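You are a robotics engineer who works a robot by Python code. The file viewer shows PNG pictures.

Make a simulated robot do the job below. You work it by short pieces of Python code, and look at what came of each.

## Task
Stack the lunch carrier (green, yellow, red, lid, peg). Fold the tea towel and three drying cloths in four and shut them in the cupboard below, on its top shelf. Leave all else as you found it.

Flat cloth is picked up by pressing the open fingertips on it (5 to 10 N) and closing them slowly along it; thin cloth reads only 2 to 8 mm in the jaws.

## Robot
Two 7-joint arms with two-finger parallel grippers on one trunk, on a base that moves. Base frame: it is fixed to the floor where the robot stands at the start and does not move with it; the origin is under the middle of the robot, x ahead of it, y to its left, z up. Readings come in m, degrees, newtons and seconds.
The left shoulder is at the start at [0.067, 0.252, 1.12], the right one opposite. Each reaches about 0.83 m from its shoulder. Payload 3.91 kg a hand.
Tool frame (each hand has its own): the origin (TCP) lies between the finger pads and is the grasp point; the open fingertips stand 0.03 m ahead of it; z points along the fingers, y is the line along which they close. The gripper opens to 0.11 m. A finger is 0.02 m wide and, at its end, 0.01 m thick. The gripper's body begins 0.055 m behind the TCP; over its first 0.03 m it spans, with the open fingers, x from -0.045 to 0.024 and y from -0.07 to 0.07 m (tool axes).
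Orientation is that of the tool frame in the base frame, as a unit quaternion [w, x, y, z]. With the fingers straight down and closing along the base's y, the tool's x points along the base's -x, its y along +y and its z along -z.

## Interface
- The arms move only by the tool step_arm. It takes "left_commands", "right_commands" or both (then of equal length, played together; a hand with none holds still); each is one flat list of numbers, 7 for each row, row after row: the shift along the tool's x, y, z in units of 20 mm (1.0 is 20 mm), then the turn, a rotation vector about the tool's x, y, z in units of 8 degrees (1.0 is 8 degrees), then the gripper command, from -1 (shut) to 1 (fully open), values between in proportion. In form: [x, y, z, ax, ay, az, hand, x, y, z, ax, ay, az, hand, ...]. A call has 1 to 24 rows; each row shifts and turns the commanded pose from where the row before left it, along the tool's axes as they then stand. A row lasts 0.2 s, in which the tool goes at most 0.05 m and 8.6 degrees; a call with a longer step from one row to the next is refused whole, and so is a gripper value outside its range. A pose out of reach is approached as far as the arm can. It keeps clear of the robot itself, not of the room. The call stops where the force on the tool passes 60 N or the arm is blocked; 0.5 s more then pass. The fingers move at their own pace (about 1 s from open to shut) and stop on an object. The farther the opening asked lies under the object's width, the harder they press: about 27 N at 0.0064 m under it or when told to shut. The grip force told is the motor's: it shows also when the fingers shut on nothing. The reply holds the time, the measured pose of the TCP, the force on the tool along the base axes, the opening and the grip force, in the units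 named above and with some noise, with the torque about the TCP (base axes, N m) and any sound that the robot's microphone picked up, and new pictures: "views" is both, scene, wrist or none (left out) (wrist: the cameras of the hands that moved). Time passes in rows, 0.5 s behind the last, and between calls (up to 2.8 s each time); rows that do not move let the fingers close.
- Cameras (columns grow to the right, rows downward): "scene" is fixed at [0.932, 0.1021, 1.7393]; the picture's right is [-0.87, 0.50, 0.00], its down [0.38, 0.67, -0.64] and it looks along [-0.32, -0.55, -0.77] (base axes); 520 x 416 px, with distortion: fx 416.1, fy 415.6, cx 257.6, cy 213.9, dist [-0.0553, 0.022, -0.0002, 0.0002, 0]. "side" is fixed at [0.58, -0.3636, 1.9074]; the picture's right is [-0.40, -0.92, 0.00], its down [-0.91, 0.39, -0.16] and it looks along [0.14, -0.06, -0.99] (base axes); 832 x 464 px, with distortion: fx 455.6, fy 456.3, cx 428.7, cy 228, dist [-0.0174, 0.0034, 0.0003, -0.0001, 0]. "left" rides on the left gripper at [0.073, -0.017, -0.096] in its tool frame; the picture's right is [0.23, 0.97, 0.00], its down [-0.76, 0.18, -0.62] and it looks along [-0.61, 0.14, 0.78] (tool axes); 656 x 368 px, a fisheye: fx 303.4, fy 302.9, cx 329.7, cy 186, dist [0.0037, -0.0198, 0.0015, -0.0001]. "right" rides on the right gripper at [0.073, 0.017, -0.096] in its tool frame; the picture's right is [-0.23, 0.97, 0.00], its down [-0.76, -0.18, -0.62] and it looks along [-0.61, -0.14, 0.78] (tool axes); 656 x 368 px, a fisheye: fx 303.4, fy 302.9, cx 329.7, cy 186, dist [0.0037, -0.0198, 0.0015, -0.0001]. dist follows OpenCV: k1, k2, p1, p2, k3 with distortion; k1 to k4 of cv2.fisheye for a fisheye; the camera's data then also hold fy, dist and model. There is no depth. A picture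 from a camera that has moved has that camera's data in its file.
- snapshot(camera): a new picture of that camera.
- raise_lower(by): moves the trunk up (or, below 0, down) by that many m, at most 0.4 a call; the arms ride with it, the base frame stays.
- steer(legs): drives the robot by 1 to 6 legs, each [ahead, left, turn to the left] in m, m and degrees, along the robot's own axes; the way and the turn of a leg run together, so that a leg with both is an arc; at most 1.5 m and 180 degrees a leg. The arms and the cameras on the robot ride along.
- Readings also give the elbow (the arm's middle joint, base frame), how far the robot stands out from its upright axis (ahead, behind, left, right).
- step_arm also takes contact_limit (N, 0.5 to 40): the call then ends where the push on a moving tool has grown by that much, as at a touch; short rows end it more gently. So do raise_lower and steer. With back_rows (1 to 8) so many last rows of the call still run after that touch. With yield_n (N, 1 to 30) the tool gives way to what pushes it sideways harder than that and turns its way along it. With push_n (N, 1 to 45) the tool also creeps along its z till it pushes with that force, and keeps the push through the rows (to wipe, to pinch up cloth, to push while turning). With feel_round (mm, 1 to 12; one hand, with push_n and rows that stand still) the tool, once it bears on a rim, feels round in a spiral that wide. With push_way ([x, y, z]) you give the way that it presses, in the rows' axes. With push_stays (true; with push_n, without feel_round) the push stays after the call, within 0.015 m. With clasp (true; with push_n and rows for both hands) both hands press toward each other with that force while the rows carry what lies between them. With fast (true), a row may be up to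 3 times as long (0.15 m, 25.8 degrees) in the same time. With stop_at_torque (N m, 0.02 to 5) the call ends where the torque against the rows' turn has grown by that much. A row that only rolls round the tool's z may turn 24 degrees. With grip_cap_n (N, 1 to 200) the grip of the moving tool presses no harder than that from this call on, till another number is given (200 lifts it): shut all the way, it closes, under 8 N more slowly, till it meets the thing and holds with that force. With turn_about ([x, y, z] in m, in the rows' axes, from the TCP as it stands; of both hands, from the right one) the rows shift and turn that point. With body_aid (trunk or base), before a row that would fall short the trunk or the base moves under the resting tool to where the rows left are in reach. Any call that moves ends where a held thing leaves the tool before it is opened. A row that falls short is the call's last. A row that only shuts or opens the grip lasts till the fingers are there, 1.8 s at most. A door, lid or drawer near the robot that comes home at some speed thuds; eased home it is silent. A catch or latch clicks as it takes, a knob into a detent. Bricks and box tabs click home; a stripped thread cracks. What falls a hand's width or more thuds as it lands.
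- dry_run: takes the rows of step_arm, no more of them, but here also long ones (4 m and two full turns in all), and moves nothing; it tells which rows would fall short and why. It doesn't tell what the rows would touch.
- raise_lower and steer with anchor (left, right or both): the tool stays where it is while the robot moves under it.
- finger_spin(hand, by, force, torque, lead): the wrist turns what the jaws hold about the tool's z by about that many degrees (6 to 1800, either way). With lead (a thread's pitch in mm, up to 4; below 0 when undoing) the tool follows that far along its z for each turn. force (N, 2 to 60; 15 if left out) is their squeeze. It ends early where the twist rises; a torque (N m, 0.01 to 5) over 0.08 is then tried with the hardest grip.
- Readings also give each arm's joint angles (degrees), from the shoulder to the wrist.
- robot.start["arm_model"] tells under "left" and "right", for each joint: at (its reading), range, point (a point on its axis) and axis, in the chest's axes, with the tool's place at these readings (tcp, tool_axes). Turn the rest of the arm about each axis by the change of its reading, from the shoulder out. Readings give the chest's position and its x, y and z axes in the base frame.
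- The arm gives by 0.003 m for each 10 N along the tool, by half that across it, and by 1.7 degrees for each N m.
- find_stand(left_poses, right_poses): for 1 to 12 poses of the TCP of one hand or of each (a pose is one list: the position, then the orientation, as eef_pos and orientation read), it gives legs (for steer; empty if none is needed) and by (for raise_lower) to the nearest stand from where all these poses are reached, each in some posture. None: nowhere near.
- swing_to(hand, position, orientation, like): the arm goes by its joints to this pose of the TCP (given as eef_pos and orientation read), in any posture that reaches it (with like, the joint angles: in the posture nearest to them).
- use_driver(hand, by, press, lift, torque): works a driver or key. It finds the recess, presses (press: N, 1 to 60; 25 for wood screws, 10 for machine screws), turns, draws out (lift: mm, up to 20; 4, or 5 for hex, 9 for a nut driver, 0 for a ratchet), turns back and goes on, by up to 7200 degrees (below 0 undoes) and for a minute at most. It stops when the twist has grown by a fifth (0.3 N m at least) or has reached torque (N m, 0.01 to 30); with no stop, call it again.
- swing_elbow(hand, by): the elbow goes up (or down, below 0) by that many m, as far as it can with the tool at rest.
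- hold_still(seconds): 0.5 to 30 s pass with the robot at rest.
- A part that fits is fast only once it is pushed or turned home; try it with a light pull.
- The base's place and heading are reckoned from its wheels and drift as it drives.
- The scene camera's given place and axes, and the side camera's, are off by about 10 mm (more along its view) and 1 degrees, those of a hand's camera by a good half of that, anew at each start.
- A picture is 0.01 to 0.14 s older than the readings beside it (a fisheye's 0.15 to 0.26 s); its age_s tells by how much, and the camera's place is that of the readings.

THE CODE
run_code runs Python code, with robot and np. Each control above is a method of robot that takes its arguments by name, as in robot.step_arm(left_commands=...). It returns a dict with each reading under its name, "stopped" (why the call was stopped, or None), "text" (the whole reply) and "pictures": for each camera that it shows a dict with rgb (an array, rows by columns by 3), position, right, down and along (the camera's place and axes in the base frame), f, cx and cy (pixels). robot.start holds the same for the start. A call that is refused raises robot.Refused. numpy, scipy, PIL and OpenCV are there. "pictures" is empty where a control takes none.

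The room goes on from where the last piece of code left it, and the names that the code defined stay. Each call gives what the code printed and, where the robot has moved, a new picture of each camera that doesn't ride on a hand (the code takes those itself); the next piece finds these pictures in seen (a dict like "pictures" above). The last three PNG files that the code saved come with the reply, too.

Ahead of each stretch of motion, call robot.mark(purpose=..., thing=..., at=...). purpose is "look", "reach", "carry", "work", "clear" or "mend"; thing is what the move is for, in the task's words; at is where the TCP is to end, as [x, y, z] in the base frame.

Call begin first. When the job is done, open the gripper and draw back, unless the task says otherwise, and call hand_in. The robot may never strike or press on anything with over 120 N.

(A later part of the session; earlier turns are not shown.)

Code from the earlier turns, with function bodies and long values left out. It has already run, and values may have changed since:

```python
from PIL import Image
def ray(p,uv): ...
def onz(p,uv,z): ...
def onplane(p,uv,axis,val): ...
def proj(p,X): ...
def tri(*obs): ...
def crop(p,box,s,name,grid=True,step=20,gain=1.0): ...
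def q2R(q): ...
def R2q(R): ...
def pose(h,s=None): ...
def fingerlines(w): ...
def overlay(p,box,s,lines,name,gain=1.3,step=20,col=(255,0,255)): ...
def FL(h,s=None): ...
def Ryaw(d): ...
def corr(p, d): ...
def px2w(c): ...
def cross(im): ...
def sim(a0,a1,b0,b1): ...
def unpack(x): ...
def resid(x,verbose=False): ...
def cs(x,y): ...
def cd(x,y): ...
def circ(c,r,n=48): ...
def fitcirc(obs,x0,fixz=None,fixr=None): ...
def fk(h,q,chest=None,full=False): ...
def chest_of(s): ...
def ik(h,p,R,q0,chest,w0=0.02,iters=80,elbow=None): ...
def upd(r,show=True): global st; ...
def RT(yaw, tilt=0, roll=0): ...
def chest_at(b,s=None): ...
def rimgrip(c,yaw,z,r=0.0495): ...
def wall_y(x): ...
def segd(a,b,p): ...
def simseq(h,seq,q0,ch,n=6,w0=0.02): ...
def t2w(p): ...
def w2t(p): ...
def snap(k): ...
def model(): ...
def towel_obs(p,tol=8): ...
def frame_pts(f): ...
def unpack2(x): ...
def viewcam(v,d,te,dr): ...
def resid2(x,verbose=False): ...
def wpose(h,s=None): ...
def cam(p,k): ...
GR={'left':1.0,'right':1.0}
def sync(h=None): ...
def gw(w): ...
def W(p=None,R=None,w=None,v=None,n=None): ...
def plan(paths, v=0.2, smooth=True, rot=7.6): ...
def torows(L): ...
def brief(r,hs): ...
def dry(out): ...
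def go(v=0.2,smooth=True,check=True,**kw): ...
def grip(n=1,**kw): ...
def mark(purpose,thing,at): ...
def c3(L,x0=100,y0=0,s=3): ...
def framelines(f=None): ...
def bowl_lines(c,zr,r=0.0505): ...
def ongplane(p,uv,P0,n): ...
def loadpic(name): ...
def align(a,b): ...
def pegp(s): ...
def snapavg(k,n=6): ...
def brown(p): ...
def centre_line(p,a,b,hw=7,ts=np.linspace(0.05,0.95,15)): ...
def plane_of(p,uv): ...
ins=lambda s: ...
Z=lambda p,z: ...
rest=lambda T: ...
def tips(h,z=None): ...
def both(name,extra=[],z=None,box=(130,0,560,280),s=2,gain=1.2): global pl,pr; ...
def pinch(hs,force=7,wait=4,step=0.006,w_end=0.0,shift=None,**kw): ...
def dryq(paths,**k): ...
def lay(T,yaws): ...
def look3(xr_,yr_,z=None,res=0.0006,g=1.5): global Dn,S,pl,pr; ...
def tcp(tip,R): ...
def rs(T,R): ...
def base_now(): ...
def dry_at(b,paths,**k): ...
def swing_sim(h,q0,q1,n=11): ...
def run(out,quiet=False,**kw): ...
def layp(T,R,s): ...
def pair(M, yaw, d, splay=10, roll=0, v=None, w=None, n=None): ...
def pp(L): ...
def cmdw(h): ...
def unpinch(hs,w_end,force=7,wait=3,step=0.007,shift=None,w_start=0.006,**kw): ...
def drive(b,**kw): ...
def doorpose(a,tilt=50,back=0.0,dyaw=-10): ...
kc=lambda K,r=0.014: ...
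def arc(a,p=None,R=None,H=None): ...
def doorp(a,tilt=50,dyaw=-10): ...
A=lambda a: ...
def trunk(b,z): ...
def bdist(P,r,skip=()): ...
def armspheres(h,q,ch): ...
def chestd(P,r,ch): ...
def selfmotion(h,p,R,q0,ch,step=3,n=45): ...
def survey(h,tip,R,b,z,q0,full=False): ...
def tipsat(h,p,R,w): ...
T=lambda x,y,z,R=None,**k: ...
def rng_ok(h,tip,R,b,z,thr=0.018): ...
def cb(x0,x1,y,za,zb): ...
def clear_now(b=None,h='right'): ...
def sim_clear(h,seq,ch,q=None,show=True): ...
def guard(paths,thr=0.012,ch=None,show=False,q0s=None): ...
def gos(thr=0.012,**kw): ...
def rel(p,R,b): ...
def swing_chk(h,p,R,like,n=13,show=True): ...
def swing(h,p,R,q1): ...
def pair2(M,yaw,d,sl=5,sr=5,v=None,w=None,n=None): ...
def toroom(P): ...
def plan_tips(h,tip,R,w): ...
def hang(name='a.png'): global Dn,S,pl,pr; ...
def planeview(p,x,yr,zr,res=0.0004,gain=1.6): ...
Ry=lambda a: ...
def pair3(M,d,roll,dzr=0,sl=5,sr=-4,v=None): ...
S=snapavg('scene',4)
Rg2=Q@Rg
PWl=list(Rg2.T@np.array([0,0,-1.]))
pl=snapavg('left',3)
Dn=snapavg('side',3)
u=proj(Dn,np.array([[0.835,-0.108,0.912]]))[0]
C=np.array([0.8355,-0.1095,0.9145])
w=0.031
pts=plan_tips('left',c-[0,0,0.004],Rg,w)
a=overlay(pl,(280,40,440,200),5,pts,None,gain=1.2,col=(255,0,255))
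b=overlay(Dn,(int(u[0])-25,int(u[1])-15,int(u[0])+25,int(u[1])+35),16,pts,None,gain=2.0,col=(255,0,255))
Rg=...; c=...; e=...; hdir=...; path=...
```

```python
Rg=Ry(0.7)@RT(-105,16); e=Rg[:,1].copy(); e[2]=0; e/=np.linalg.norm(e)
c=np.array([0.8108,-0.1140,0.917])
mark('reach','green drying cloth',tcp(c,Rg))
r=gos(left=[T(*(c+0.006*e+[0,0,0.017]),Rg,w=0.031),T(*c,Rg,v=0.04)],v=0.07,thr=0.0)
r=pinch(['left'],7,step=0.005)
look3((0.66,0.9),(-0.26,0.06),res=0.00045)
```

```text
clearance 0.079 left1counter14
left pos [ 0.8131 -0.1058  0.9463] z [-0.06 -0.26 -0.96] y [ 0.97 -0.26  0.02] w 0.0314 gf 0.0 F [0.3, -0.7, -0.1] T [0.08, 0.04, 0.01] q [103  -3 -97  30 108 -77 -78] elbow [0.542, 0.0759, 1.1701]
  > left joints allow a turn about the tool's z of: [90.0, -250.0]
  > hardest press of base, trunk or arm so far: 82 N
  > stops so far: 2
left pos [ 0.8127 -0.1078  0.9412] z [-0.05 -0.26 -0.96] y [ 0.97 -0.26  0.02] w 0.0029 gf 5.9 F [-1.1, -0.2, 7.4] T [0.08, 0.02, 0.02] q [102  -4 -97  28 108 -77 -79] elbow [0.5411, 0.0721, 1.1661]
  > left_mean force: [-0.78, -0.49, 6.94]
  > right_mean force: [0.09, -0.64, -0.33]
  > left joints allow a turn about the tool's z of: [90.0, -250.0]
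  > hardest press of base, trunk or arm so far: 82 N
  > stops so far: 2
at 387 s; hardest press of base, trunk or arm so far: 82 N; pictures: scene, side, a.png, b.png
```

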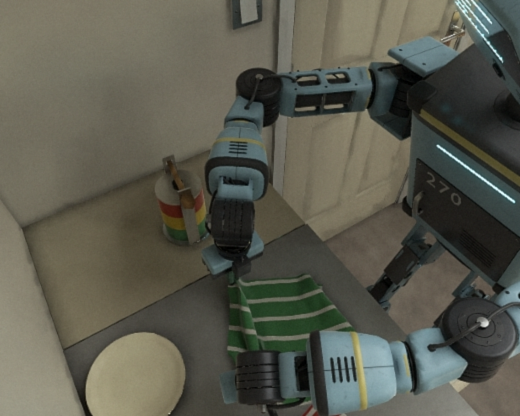

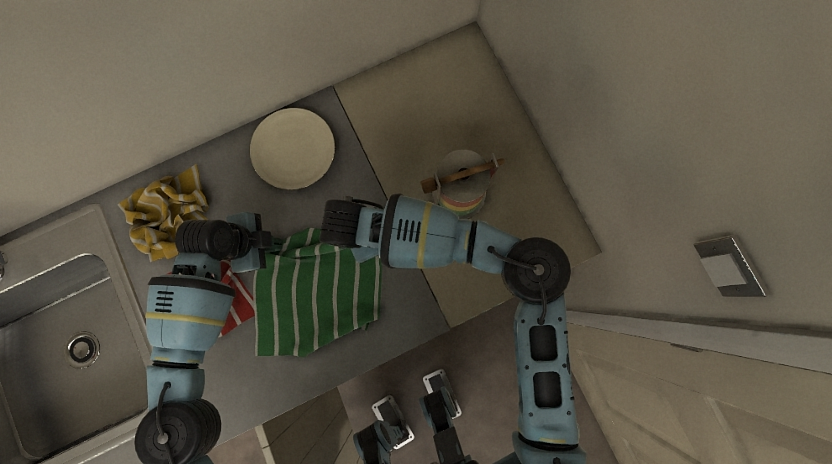

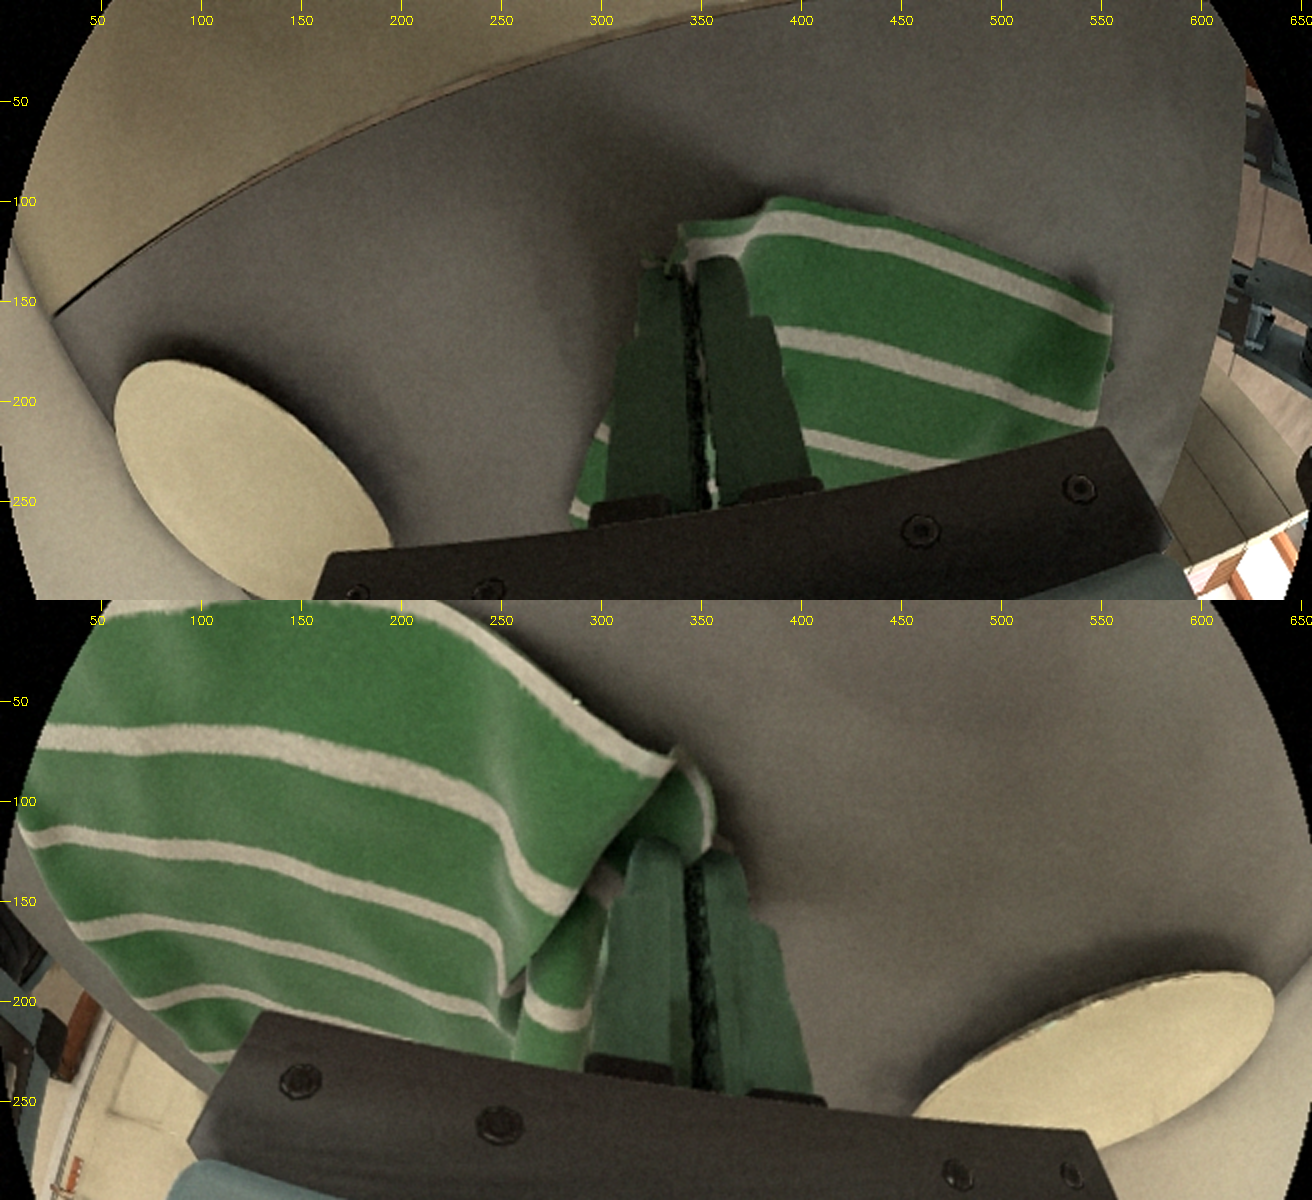

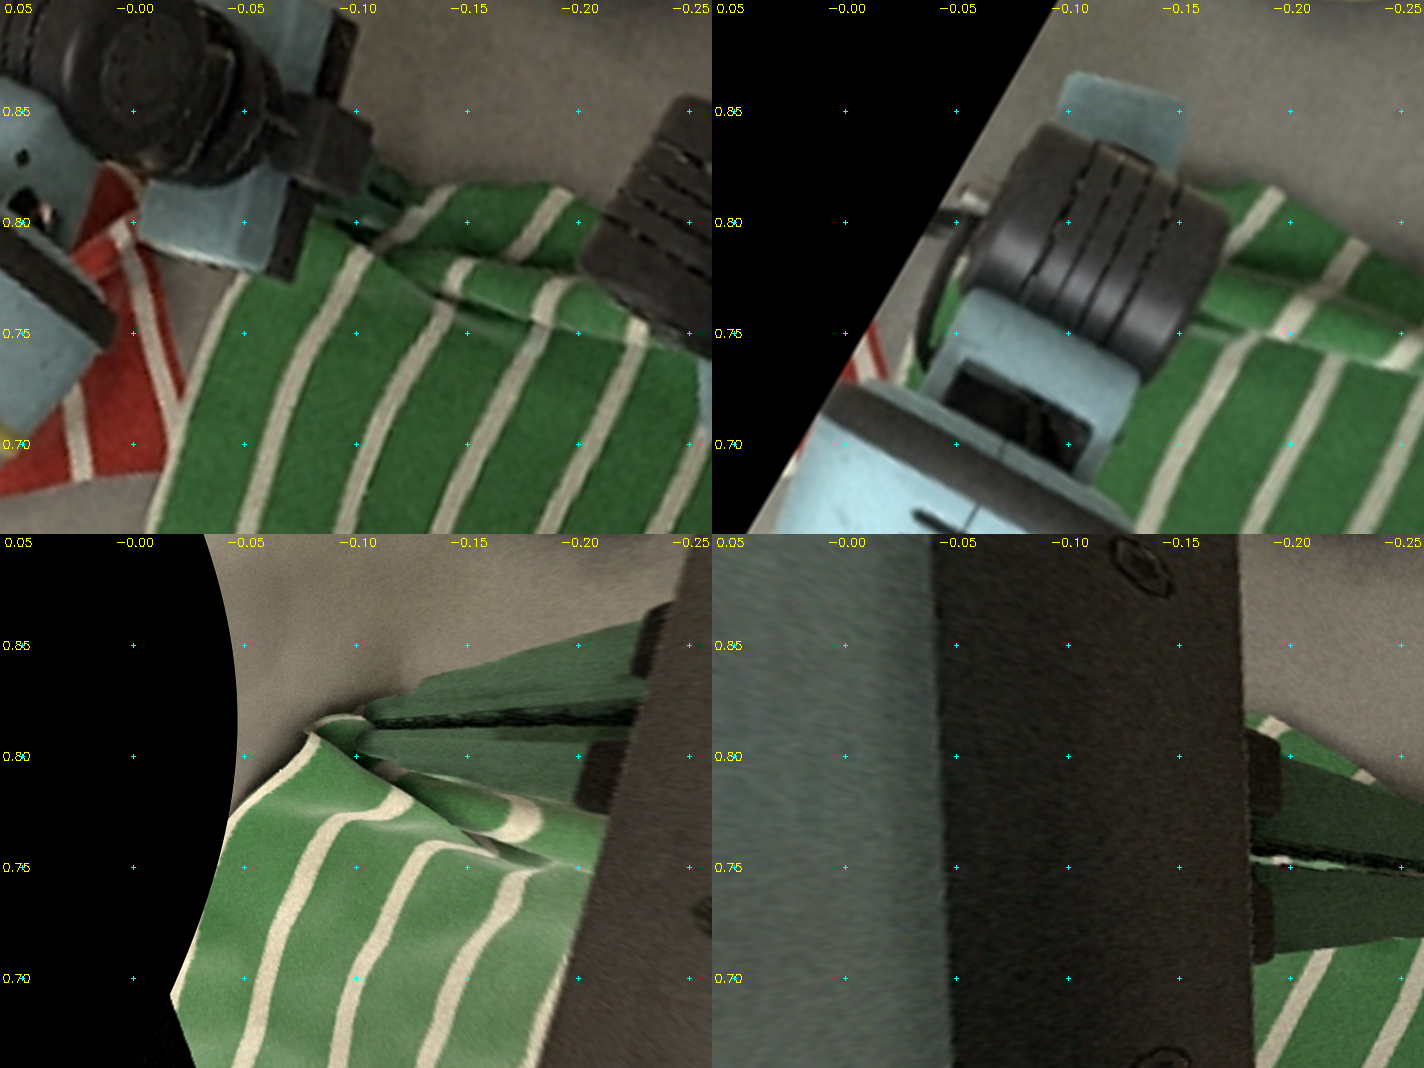

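```python
L=[(T(0.803,-0.106,0.95,RT(-101,14),v=0.08),W()),
   pair2((0.745,-0.19,1.03),-88,0.235,8,-2,v=0.15),
   pair2((0.70,-0.165,1.13),-88,0.245,6,2,v=0.18),
   pair2((0.69,-0.155,1.215),-88,0.252,5,5,v=0.15)]
guard(pp(L),0.012,show=True); print(dryq(pp(L)))
mark('work','green drying cloth',L[-1][0]['p'])
r=gos(**pp(L))
hang()
Image.fromarray(planeview(S,0.69,(-0.36,0.06),(0.9,1.26),res=0.0005)).save('b.png')
```

```text
left 0 [ 0.804 -0.099  0.979] min 0.093 counter14 [107   0 -97  38 108 -79 -69] elbow [0.54 0.09 1.19] err 0.000
   left 1 [ 0.741 -0.068  1.06 ] min 0.140 counter13 [ 119   15 -100   73  107  -80  -36] elbow [0.53 0.18 1.26] err 0.000
   left 2 [ 0.696 -0.039  1.16 ] min 0.228 counter14 [130  22 -96  83 112 -89 -31] elbow [0.5  0.22 1.32] err 0.000
   left 3 [ 0.686 -0.026  1.245] min 0.248 door0 [137  21 -93  77 117 -98 -33] elbow [0.49 0.21 1.36] err 0.000
   right 0 [ 0.741 -0.3    0.997] min 0.029 peg12 [111  31 -97  85  89 -88 -33] elbow [ 0.55 -0.53  1.21] err 0.000
   right 1 [ 0.749 -0.306  1.06 ] min 0.032 peg12 [116  32 -93  83  95 -93 -38] elbow [ 0.54 -0.53  1.24] err 0.000
   right 2 [ 0.704 -0.288  1.16 ] min 0.081 peg12 [ 124   34  -87   89  104 -100  -31] elbow [ 0.53 -0.54  1.28] err 0.000
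   right 3 [ 0.694 -0.284  1.245] min 0.136 frame4 [ 130   32  -83   83  110 -106  -32] elbow [ 0.52 -0.53  1.32] err 0.000
every row is in reach
clearance 0.029 right0peg12
left pos [ 0.6853 -0.0276  1.2433] z [ 0.  -0.1 -1. ] y [ 1.    0.04 -0.  ] w 0.0028 gf 5.0 F [0.5, -7.8, -0.5] T [-0.16, 0.02, 0.01] q [136  23 -93  79 117 -98 -33] elbow [0.4859, 0.2241, 1.3519]
right pos [ 0.6918 -0.2802  1.238 ] z [ 0.01  0.08 -1.  ] y [-1.   -0.02 -0.02] w 0.0027 gf 26.6 F [-0.8, 6.6, 0.0] T [0.28, -0.03, 0.04] q [ 130   31  -83   85  109 -105  -29] elbow [0.527, -0.5261, 1.3198]
  > left joints allow a turn about the tool's z of: [140.0, -230.0]
  > right joints allow a turn about the tool's z of: [210.0, -140.0]
  > hardest press of base, trunk or arm so far: 82 N
  > stops so far: 2
at 391 s; hardest press of base, trunk or arm so far: 82 N; pictures: scene, side, a.png, b.png
```

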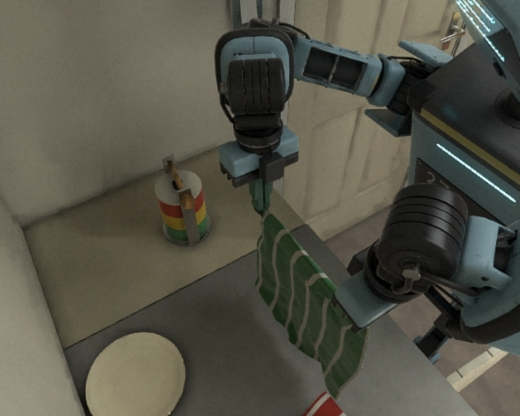

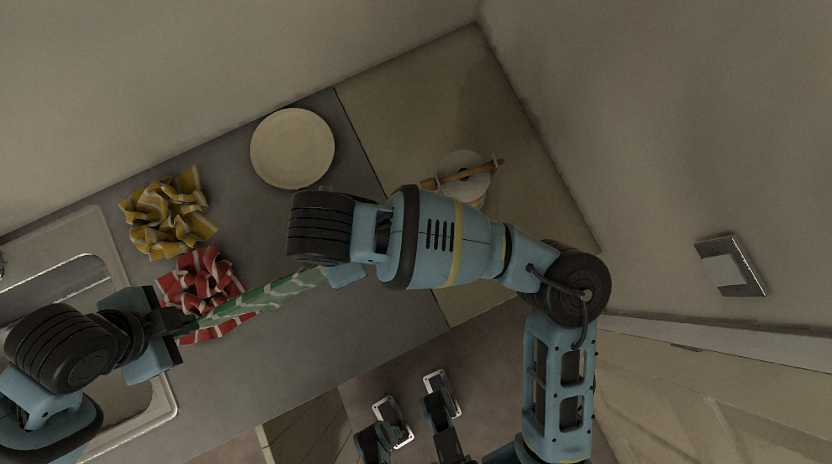

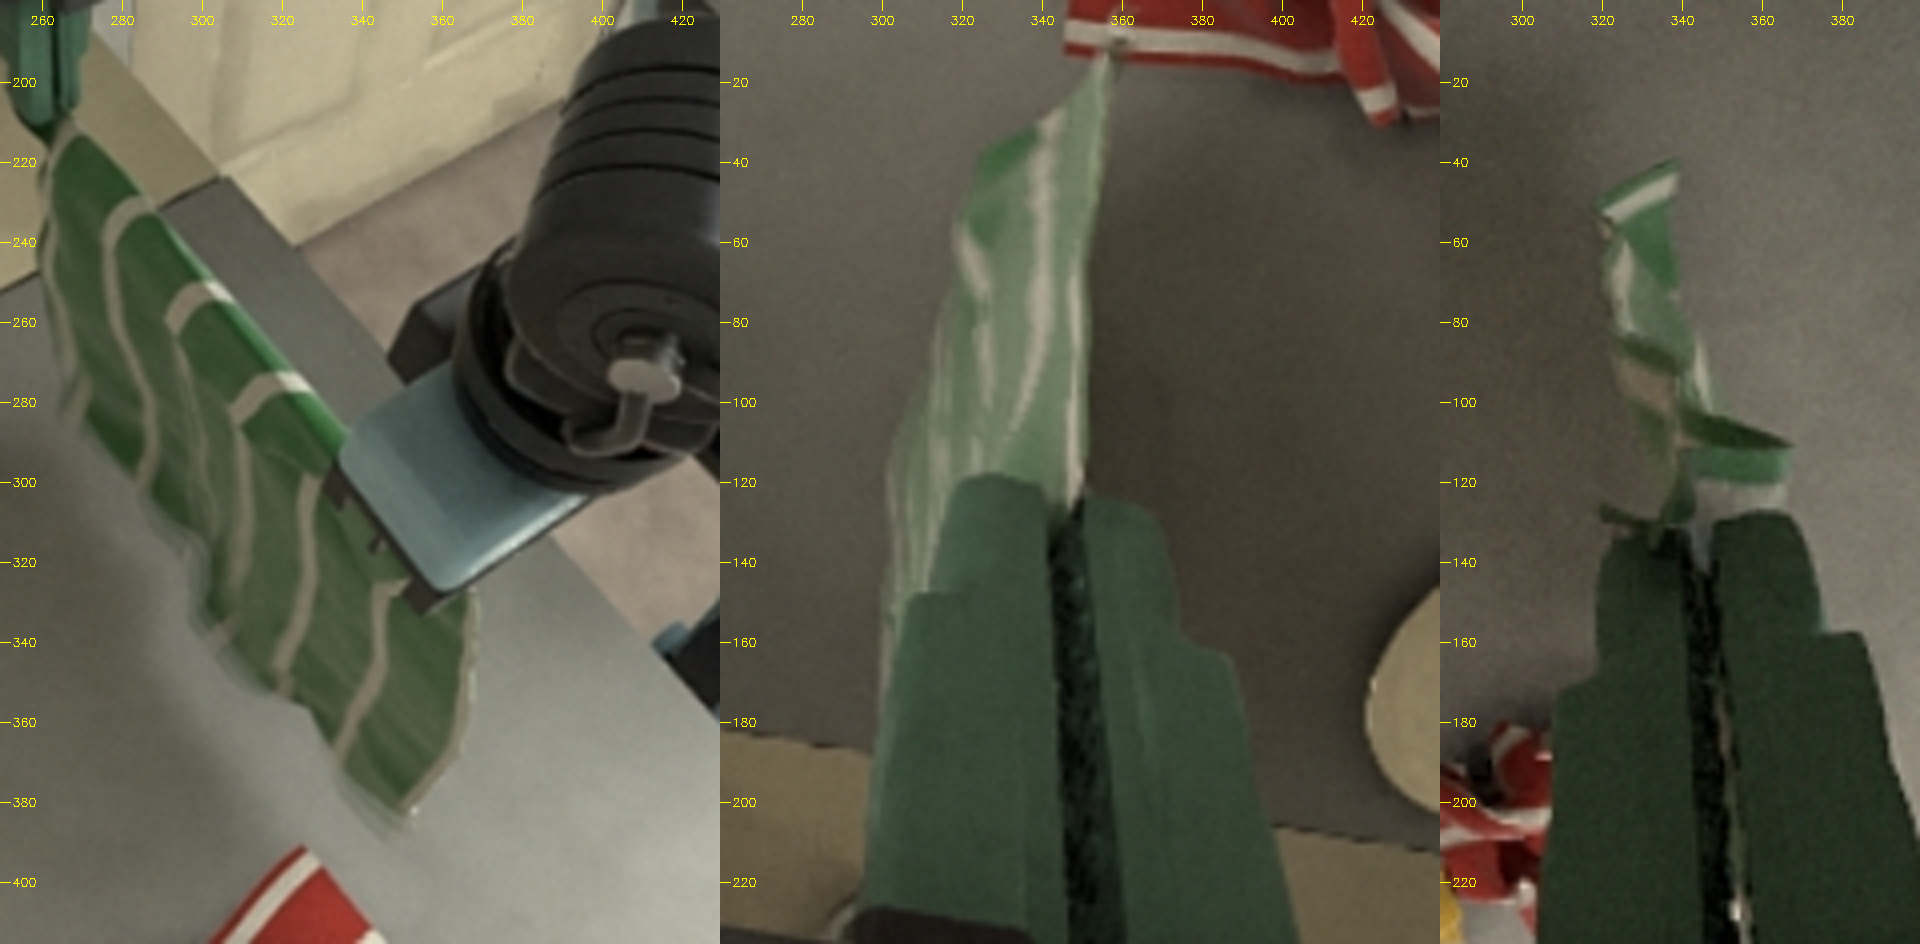

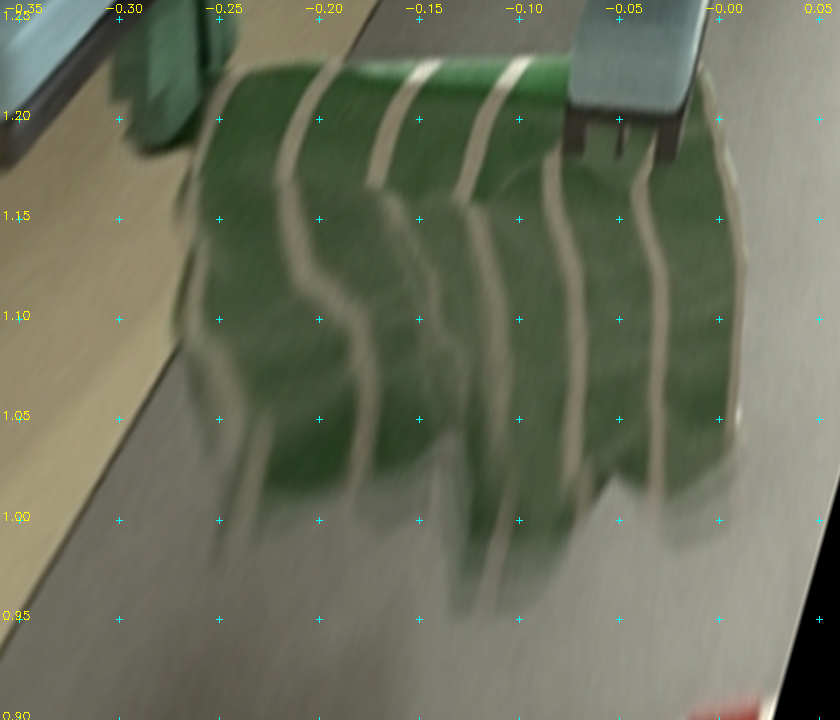

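```python
L=[pair2((0.69,-0.155,1.215),-88,0.238,5,5,v=0.04)]
r=gos(**pp(L),v=0.04)
print(GR)
```

```text
clearance 0.147 right0frame4
left pos [ 0.6868 -0.0328  1.244 ] z [ 0.   -0.09 -1.  ] y [1.   0.04 0.  ] w 0.0028 gf 5.4 F [0.4, -1.3, -0.2] T [0.03, 0.06, 0.02] q [136  22 -93  78 116 -98 -33] elbow [0.4889, 0.2179, 1.3531]
right pos [ 0.6914 -0.2757  1.238 ] z [ 0.01  0.07 -1.  ] y [-1.   -0.02 -0.01] w 0.0027 gf 27.0 F [-0.2, 0.3, -0.3] T [0.07, -0.02, 0.01] q [ 130   30  -83   84  109 -105  -29] elbow [0.5291, -0.5219, 1.321]
  > left joints allow a turn about the tool's z of: [140.0, -230.0]
  > right joints allow a turn about the tool's z of: [210.0, -140.0]
  > hardest press of base, trunk or arm so far: 82 N
  > stops so far: 2
{'left': -1.0, 'right': -1.0}
at 396 s; hardest press of base, trunk or arm so far: 82 N; pictures: scene, side
```

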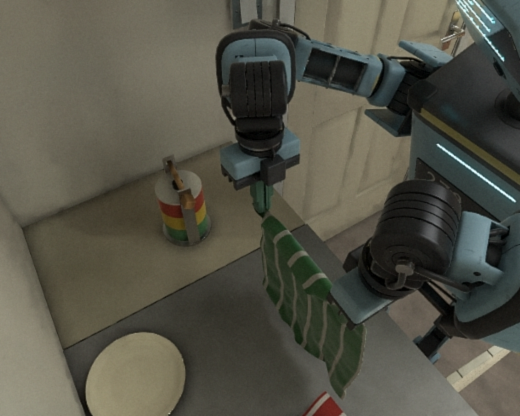

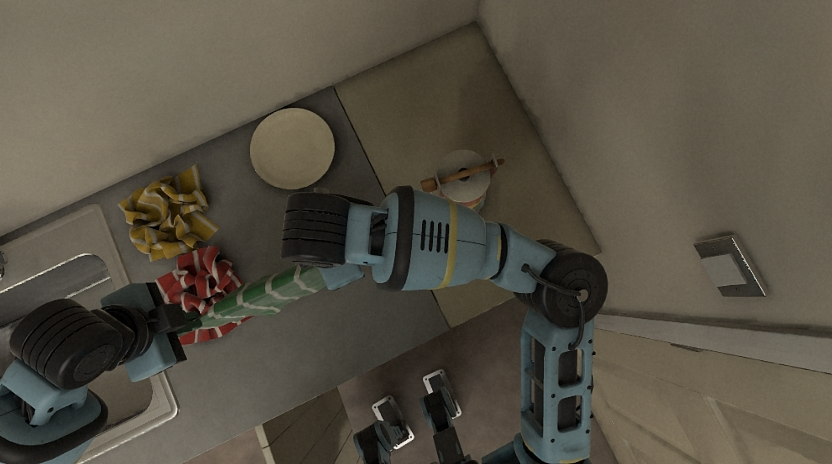

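```python
hang()
Image.fromarray(planeview(S,0.69,(-0.36,0.06),(0.9,1.26),res=0.0005)).save('b.png')
u=proj(Dn,np.array([[0.69,-0.155,1.15]]))[0]
Image.fromarray(crop(Dn,(int(u[0])-90,int(u[1])-55,int(u[0])+90,int(u[1])+55),7,None,gain=1.8)).save('c.png')
```

```text
at 396 s; hardest press of base, trunk or arm so far: 82 N; pictures: a.png, b.png, c.png
```

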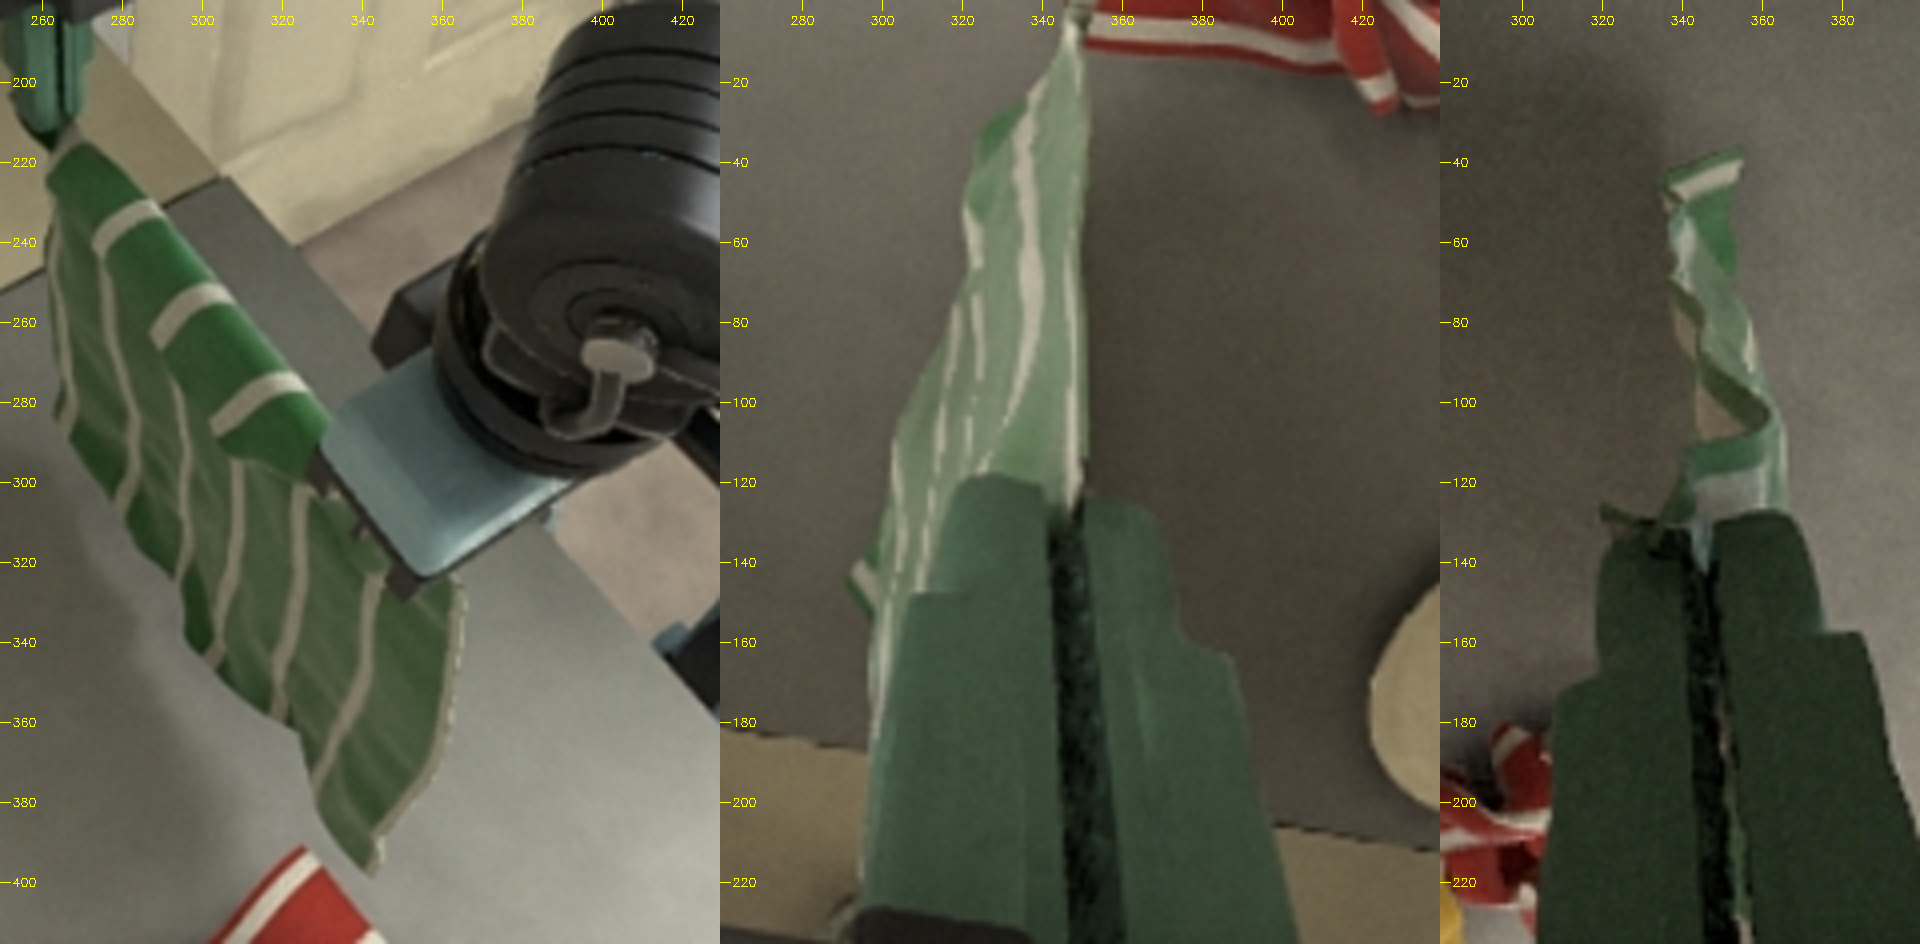

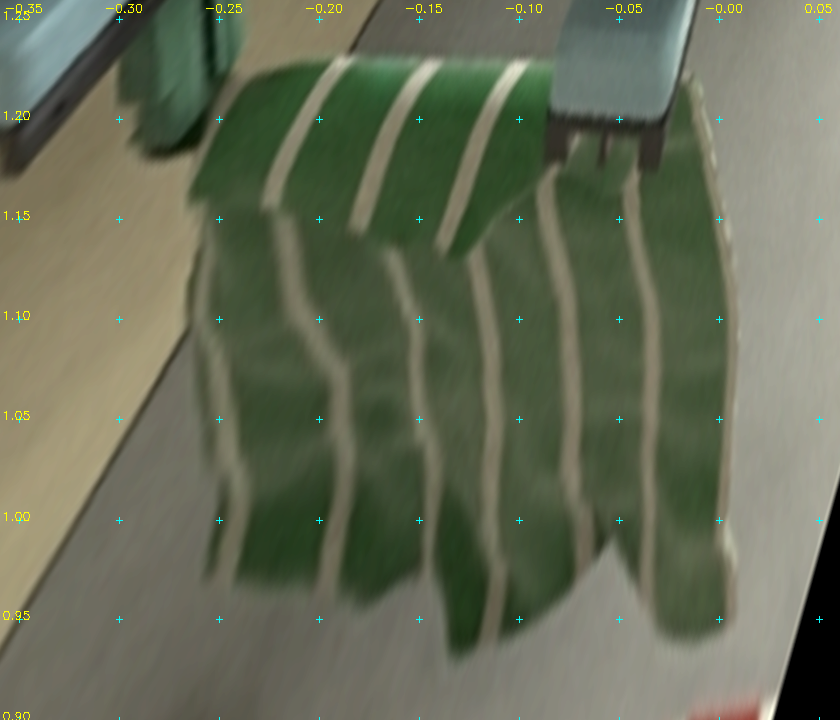

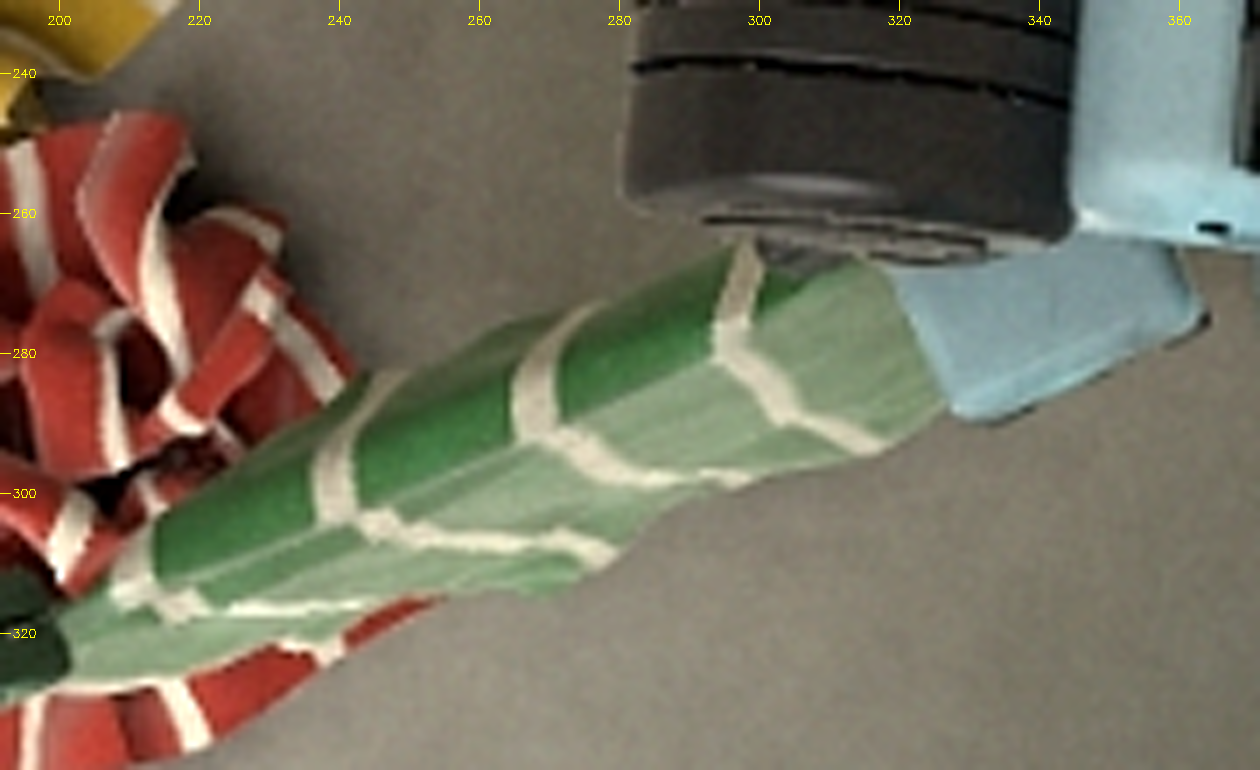

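```python
dG=0.24
L=[pair2((0.735,-0.188,1.185),-88,dG,5,2,v=0.07),
   pair2((0.735,-0.188,1.160),-88,dG,5,2,v=0.05),
   pair2((0.69,-0.188,1.150),-88,dG,5,2,v=0.07),
   pair2((0.645,-0.188,1.125),-88,dG,5,2,v=0.07)]
guard(pp(L),0.012,show=True)
mark('work','green drying cloth',L[-1][0]['p'])
r=gos(**pp(L))
look3((0.52,0.82),(-0.38,0.06),res=0.0006)
Image.fromarray(crop(S,(220,200,420,416),4,None,gain=1.6)).save('c.png')
```

```text
left 0 [ 0.731 -0.065  1.215] min 0.249 door0 [132  11 -94  63 114 -97 -38] elbow [0.51 0.16 1.34] err 0.000
   left 1 [ 0.731 -0.065  1.19 ] min 0.249 door0 [130  13 -95  66 113 -94 -37] elbow [0.52 0.17 1.33] err 0.000
   left 2 [ 0.686 -0.065  1.18 ] min 0.249 door0 [131  18 -95  81 113 -91 -28] elbow [0.51 0.2  1.33] err 0.000
   left 3 [ 0.641 -0.065  1.155] min 0.249 door0 [131  23 -95  95 112 -87 -20] elbow [0.5  0.22 1.33] err 0.000
   right 0 [ 0.739 -0.309  1.215] min 0.150 frame4 [ 127   30  -85   75  104 -106  -41] elbow [ 0.53 -0.52  1.31] err 0.000
   right 1 [ 0.739 -0.309  1.19 ] min 0.144 frame4 [ 125   32  -86   78  103 -103  -40] elbow [ 0.53 -0.53  1.29] err 0.000
   right 2 [ 0.694 -0.309  1.18 ] min 0.114 frame4 [ 125   37  -85   92  105 -102  -32] elbow [ 0.52 -0.56  1.29] err 0.000
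   right 3 [ 0.649 -0.309  1.155] min 0.088 frame4 [123  42 -85 104 105 -99 -24] elbow [ 0.51 -0.58  1.28] err 0.000
clearance 0.088 right3frame4
left pos [ 0.6415 -0.0654  1.1545] z [ 0.   -0.09 -1.  ] y [ 1.    0.04 -0.  ] w 0.0028 gf 5.1 F [0.1, -1.5, -0.3] T [0.0, 0.01, 0.02] q [131  25 -96  96 112 -87 -20] elbow [0.4958, 0.2331, 1.322]
right pos [ 0.6471 -0.3087  1.1478] z [ 0.02  0.02 -1.  ] y [-1.   -0.02 -0.02] w 0.0027 gf 27.2 F [-0.2, 0.7, -0.7] T [0.09, -0.01, 0.02] q [124  41 -86 106 104 -98 -22] elbow [0.5129, -0.5781, 1.2799]
  > left joints allow a turn about the tool's z of: [150.0, -220.0]
  > right joints allow a turn about the tool's z of: [200.0, -150.0]
  > hardest press of base, trunk or arm so far: 82 N
  > stops so far: 2
at 400 s; hardest press of base, trunk or arm so far: 82 N; pictures: scene, side, a.png, b.png, c.png
```

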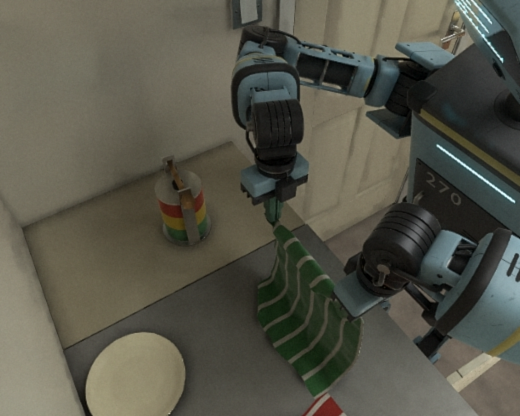

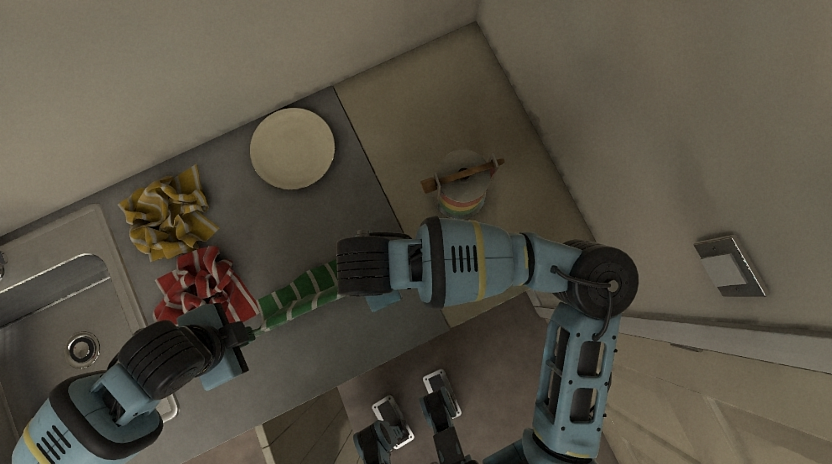

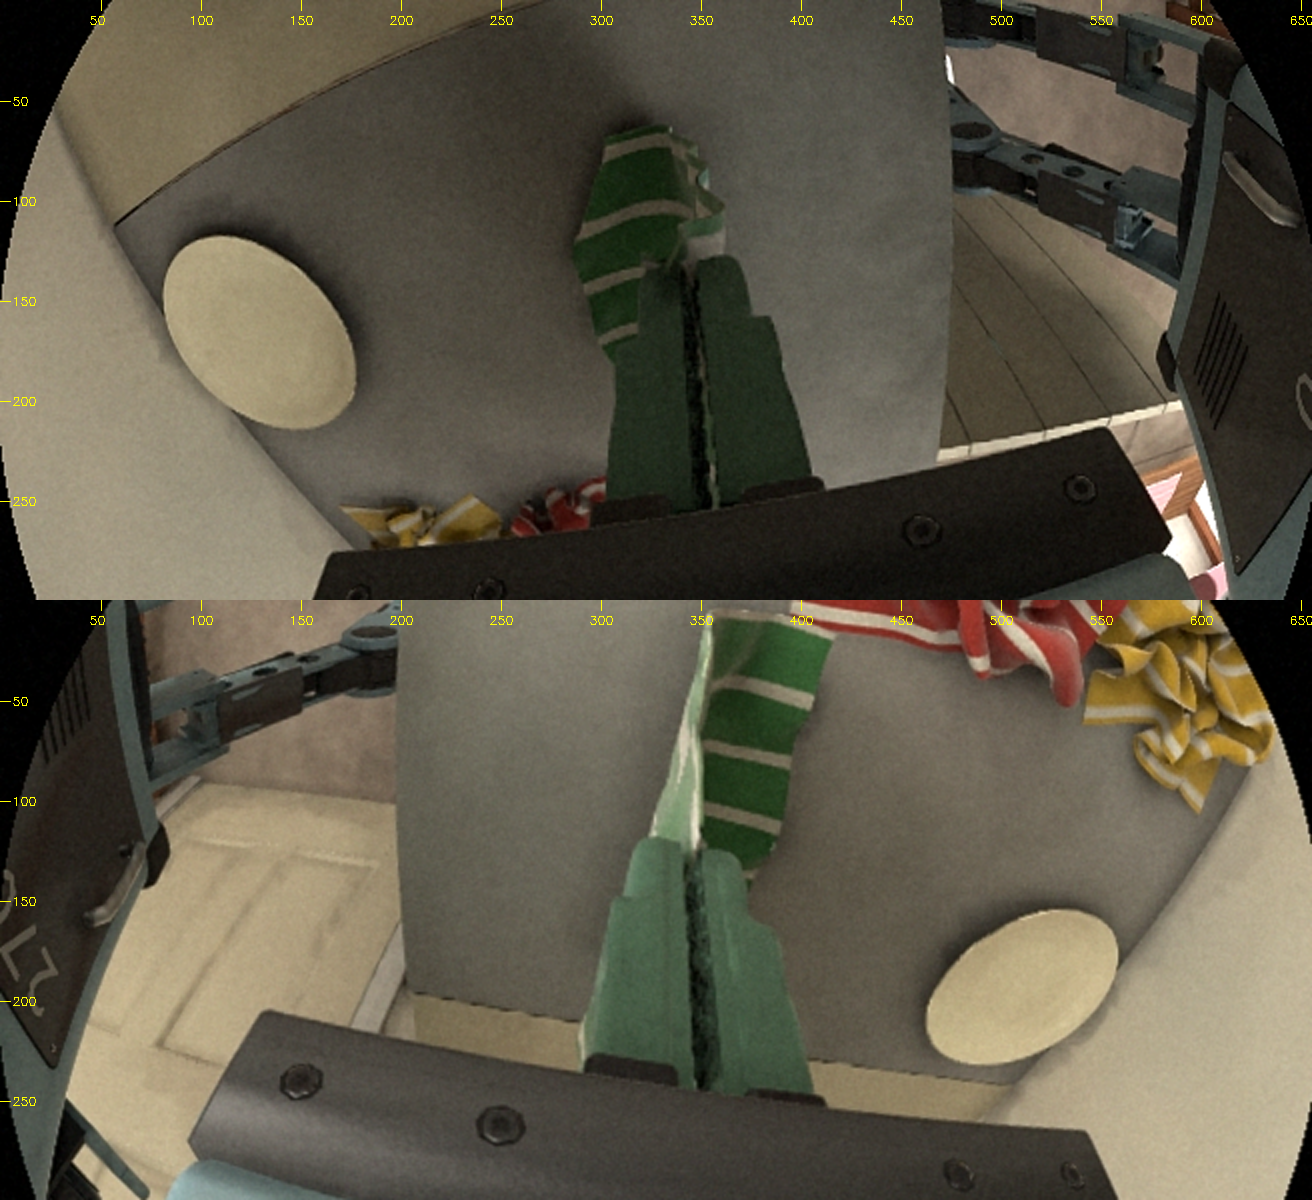

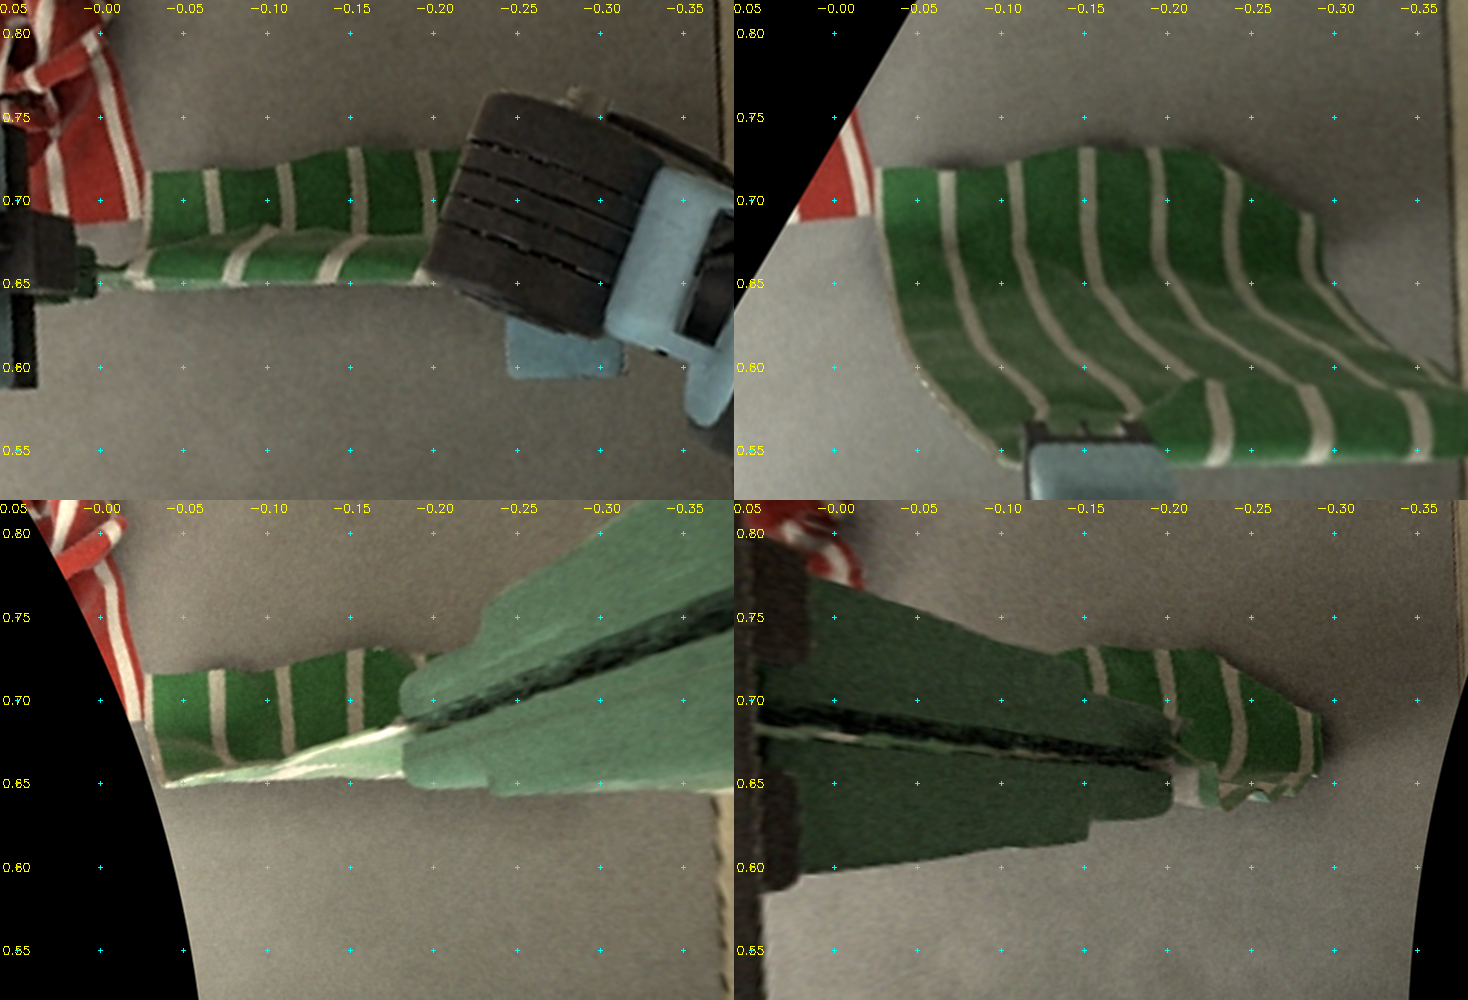

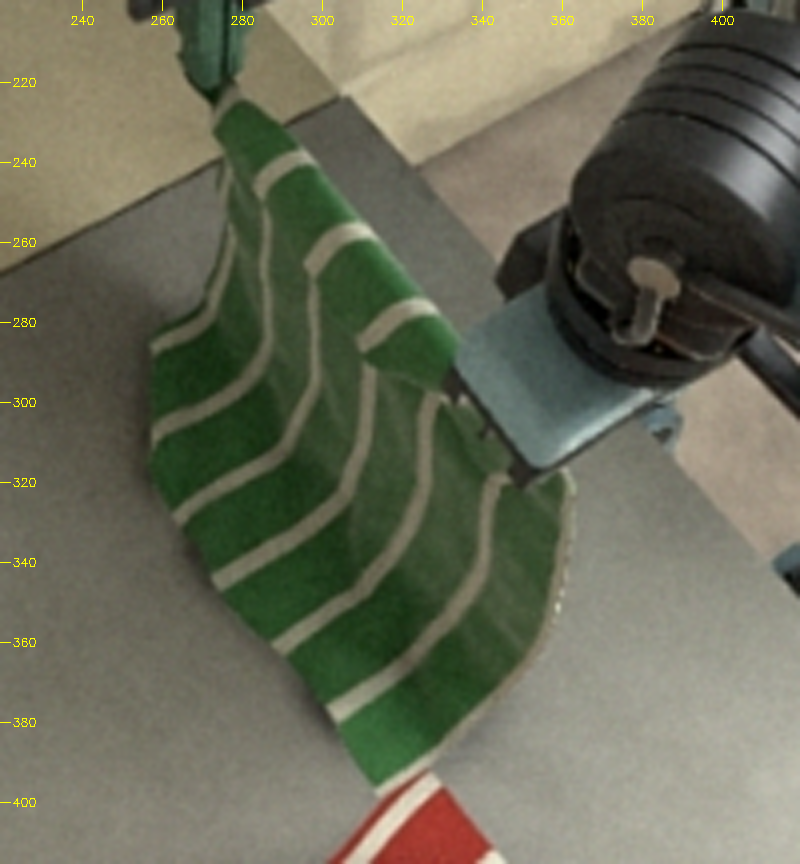

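```python
L=[pair2((0.70,-0.192,1.178),-88,dG,5,2,v=0.1),
   pair2((0.775,-0.197,1.205),-88,dG,5,2,v=0.08),
   pair2((0.775,-0.197,1.195),-88,dG,5,2,v=0.02)]
guard(pp(L),0.012,show=True)
mark('mend','green drying cloth',L[-1][0]['p'])
r=gos(**pp(L))
```

```text
left 0 [ 0.696 -0.069  1.208] min 0.248 door0 [133  16 -94  75 115 -94 -31] elbow [0.51 0.18 1.34] err 0.000
   left 1 [ 0.771 -0.074  1.235] min 0.248 door0 [ 132    1  -95   40  113 -102  -50] elbow [0.52 0.1  1.34] err 0.000
   left 2 [ 0.771 -0.074  1.225] min 0.248 door0 [ 131    2  -95   42  112 -100  -49] elbow [0.52 0.1  1.33] err 0.000
   right 0 [ 0.704 -0.313  1.208] min 0.105 frame4 [ 128   35  -85   86  106 -105  -34] elbow [ 0.52 -0.55  1.3 ] err 0.000
   right 1 [ 0.779 -0.318  1.235] min 0.149 frame4 [ 129   24  -87   59  102 -108  -51] elbow [ 0.54 -0.49  1.32] err 0.000
   right 2 [ 0.779 -0.318  1.225] min 0.181 frame4 [ 128   25  -87   61  102 -107  -50] elbow [ 0.54 -0.49  1.31] err 0.000
clearance 0.105 right0frame4
left pos [ 0.7725 -0.0743  1.224 ] z [ 0.   -0.09 -1.  ] y [ 1.    0.04 -0.  ] w 0.0028 gf 4.7 F [0.5, -1.8, -0.5] T [-0.06, 0.05, 0.02] q [ 131    4  -94   45  112 -100  -48] elbow [0.5212, 0.1141, 1.33]
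right pos [ 0.7767 -0.3181  1.2189] z [ 0.02  0.02 -1.  ] y [-1.   -0.02 -0.02] w 0.0027 gf 26.7 F [-0.2, 1.3, -0.2] T [0.09, -0.02, 0.02] q [ 128   25  -86   63  101 -106  -48] elbow [0.5429, -0.4941, 1.31]
  > left joints allow a turn about the tool's z of: [120.0, -230.0]
  > right joints allow a turn about the tool's z of: [220.0, -120.0]
  > hardest press of base, trunk or arm so far: 82 N
  > stops so far: 2
at 404 s; hardest press of base, trunk or arm so far: 82 N; pictures: scene, side
```

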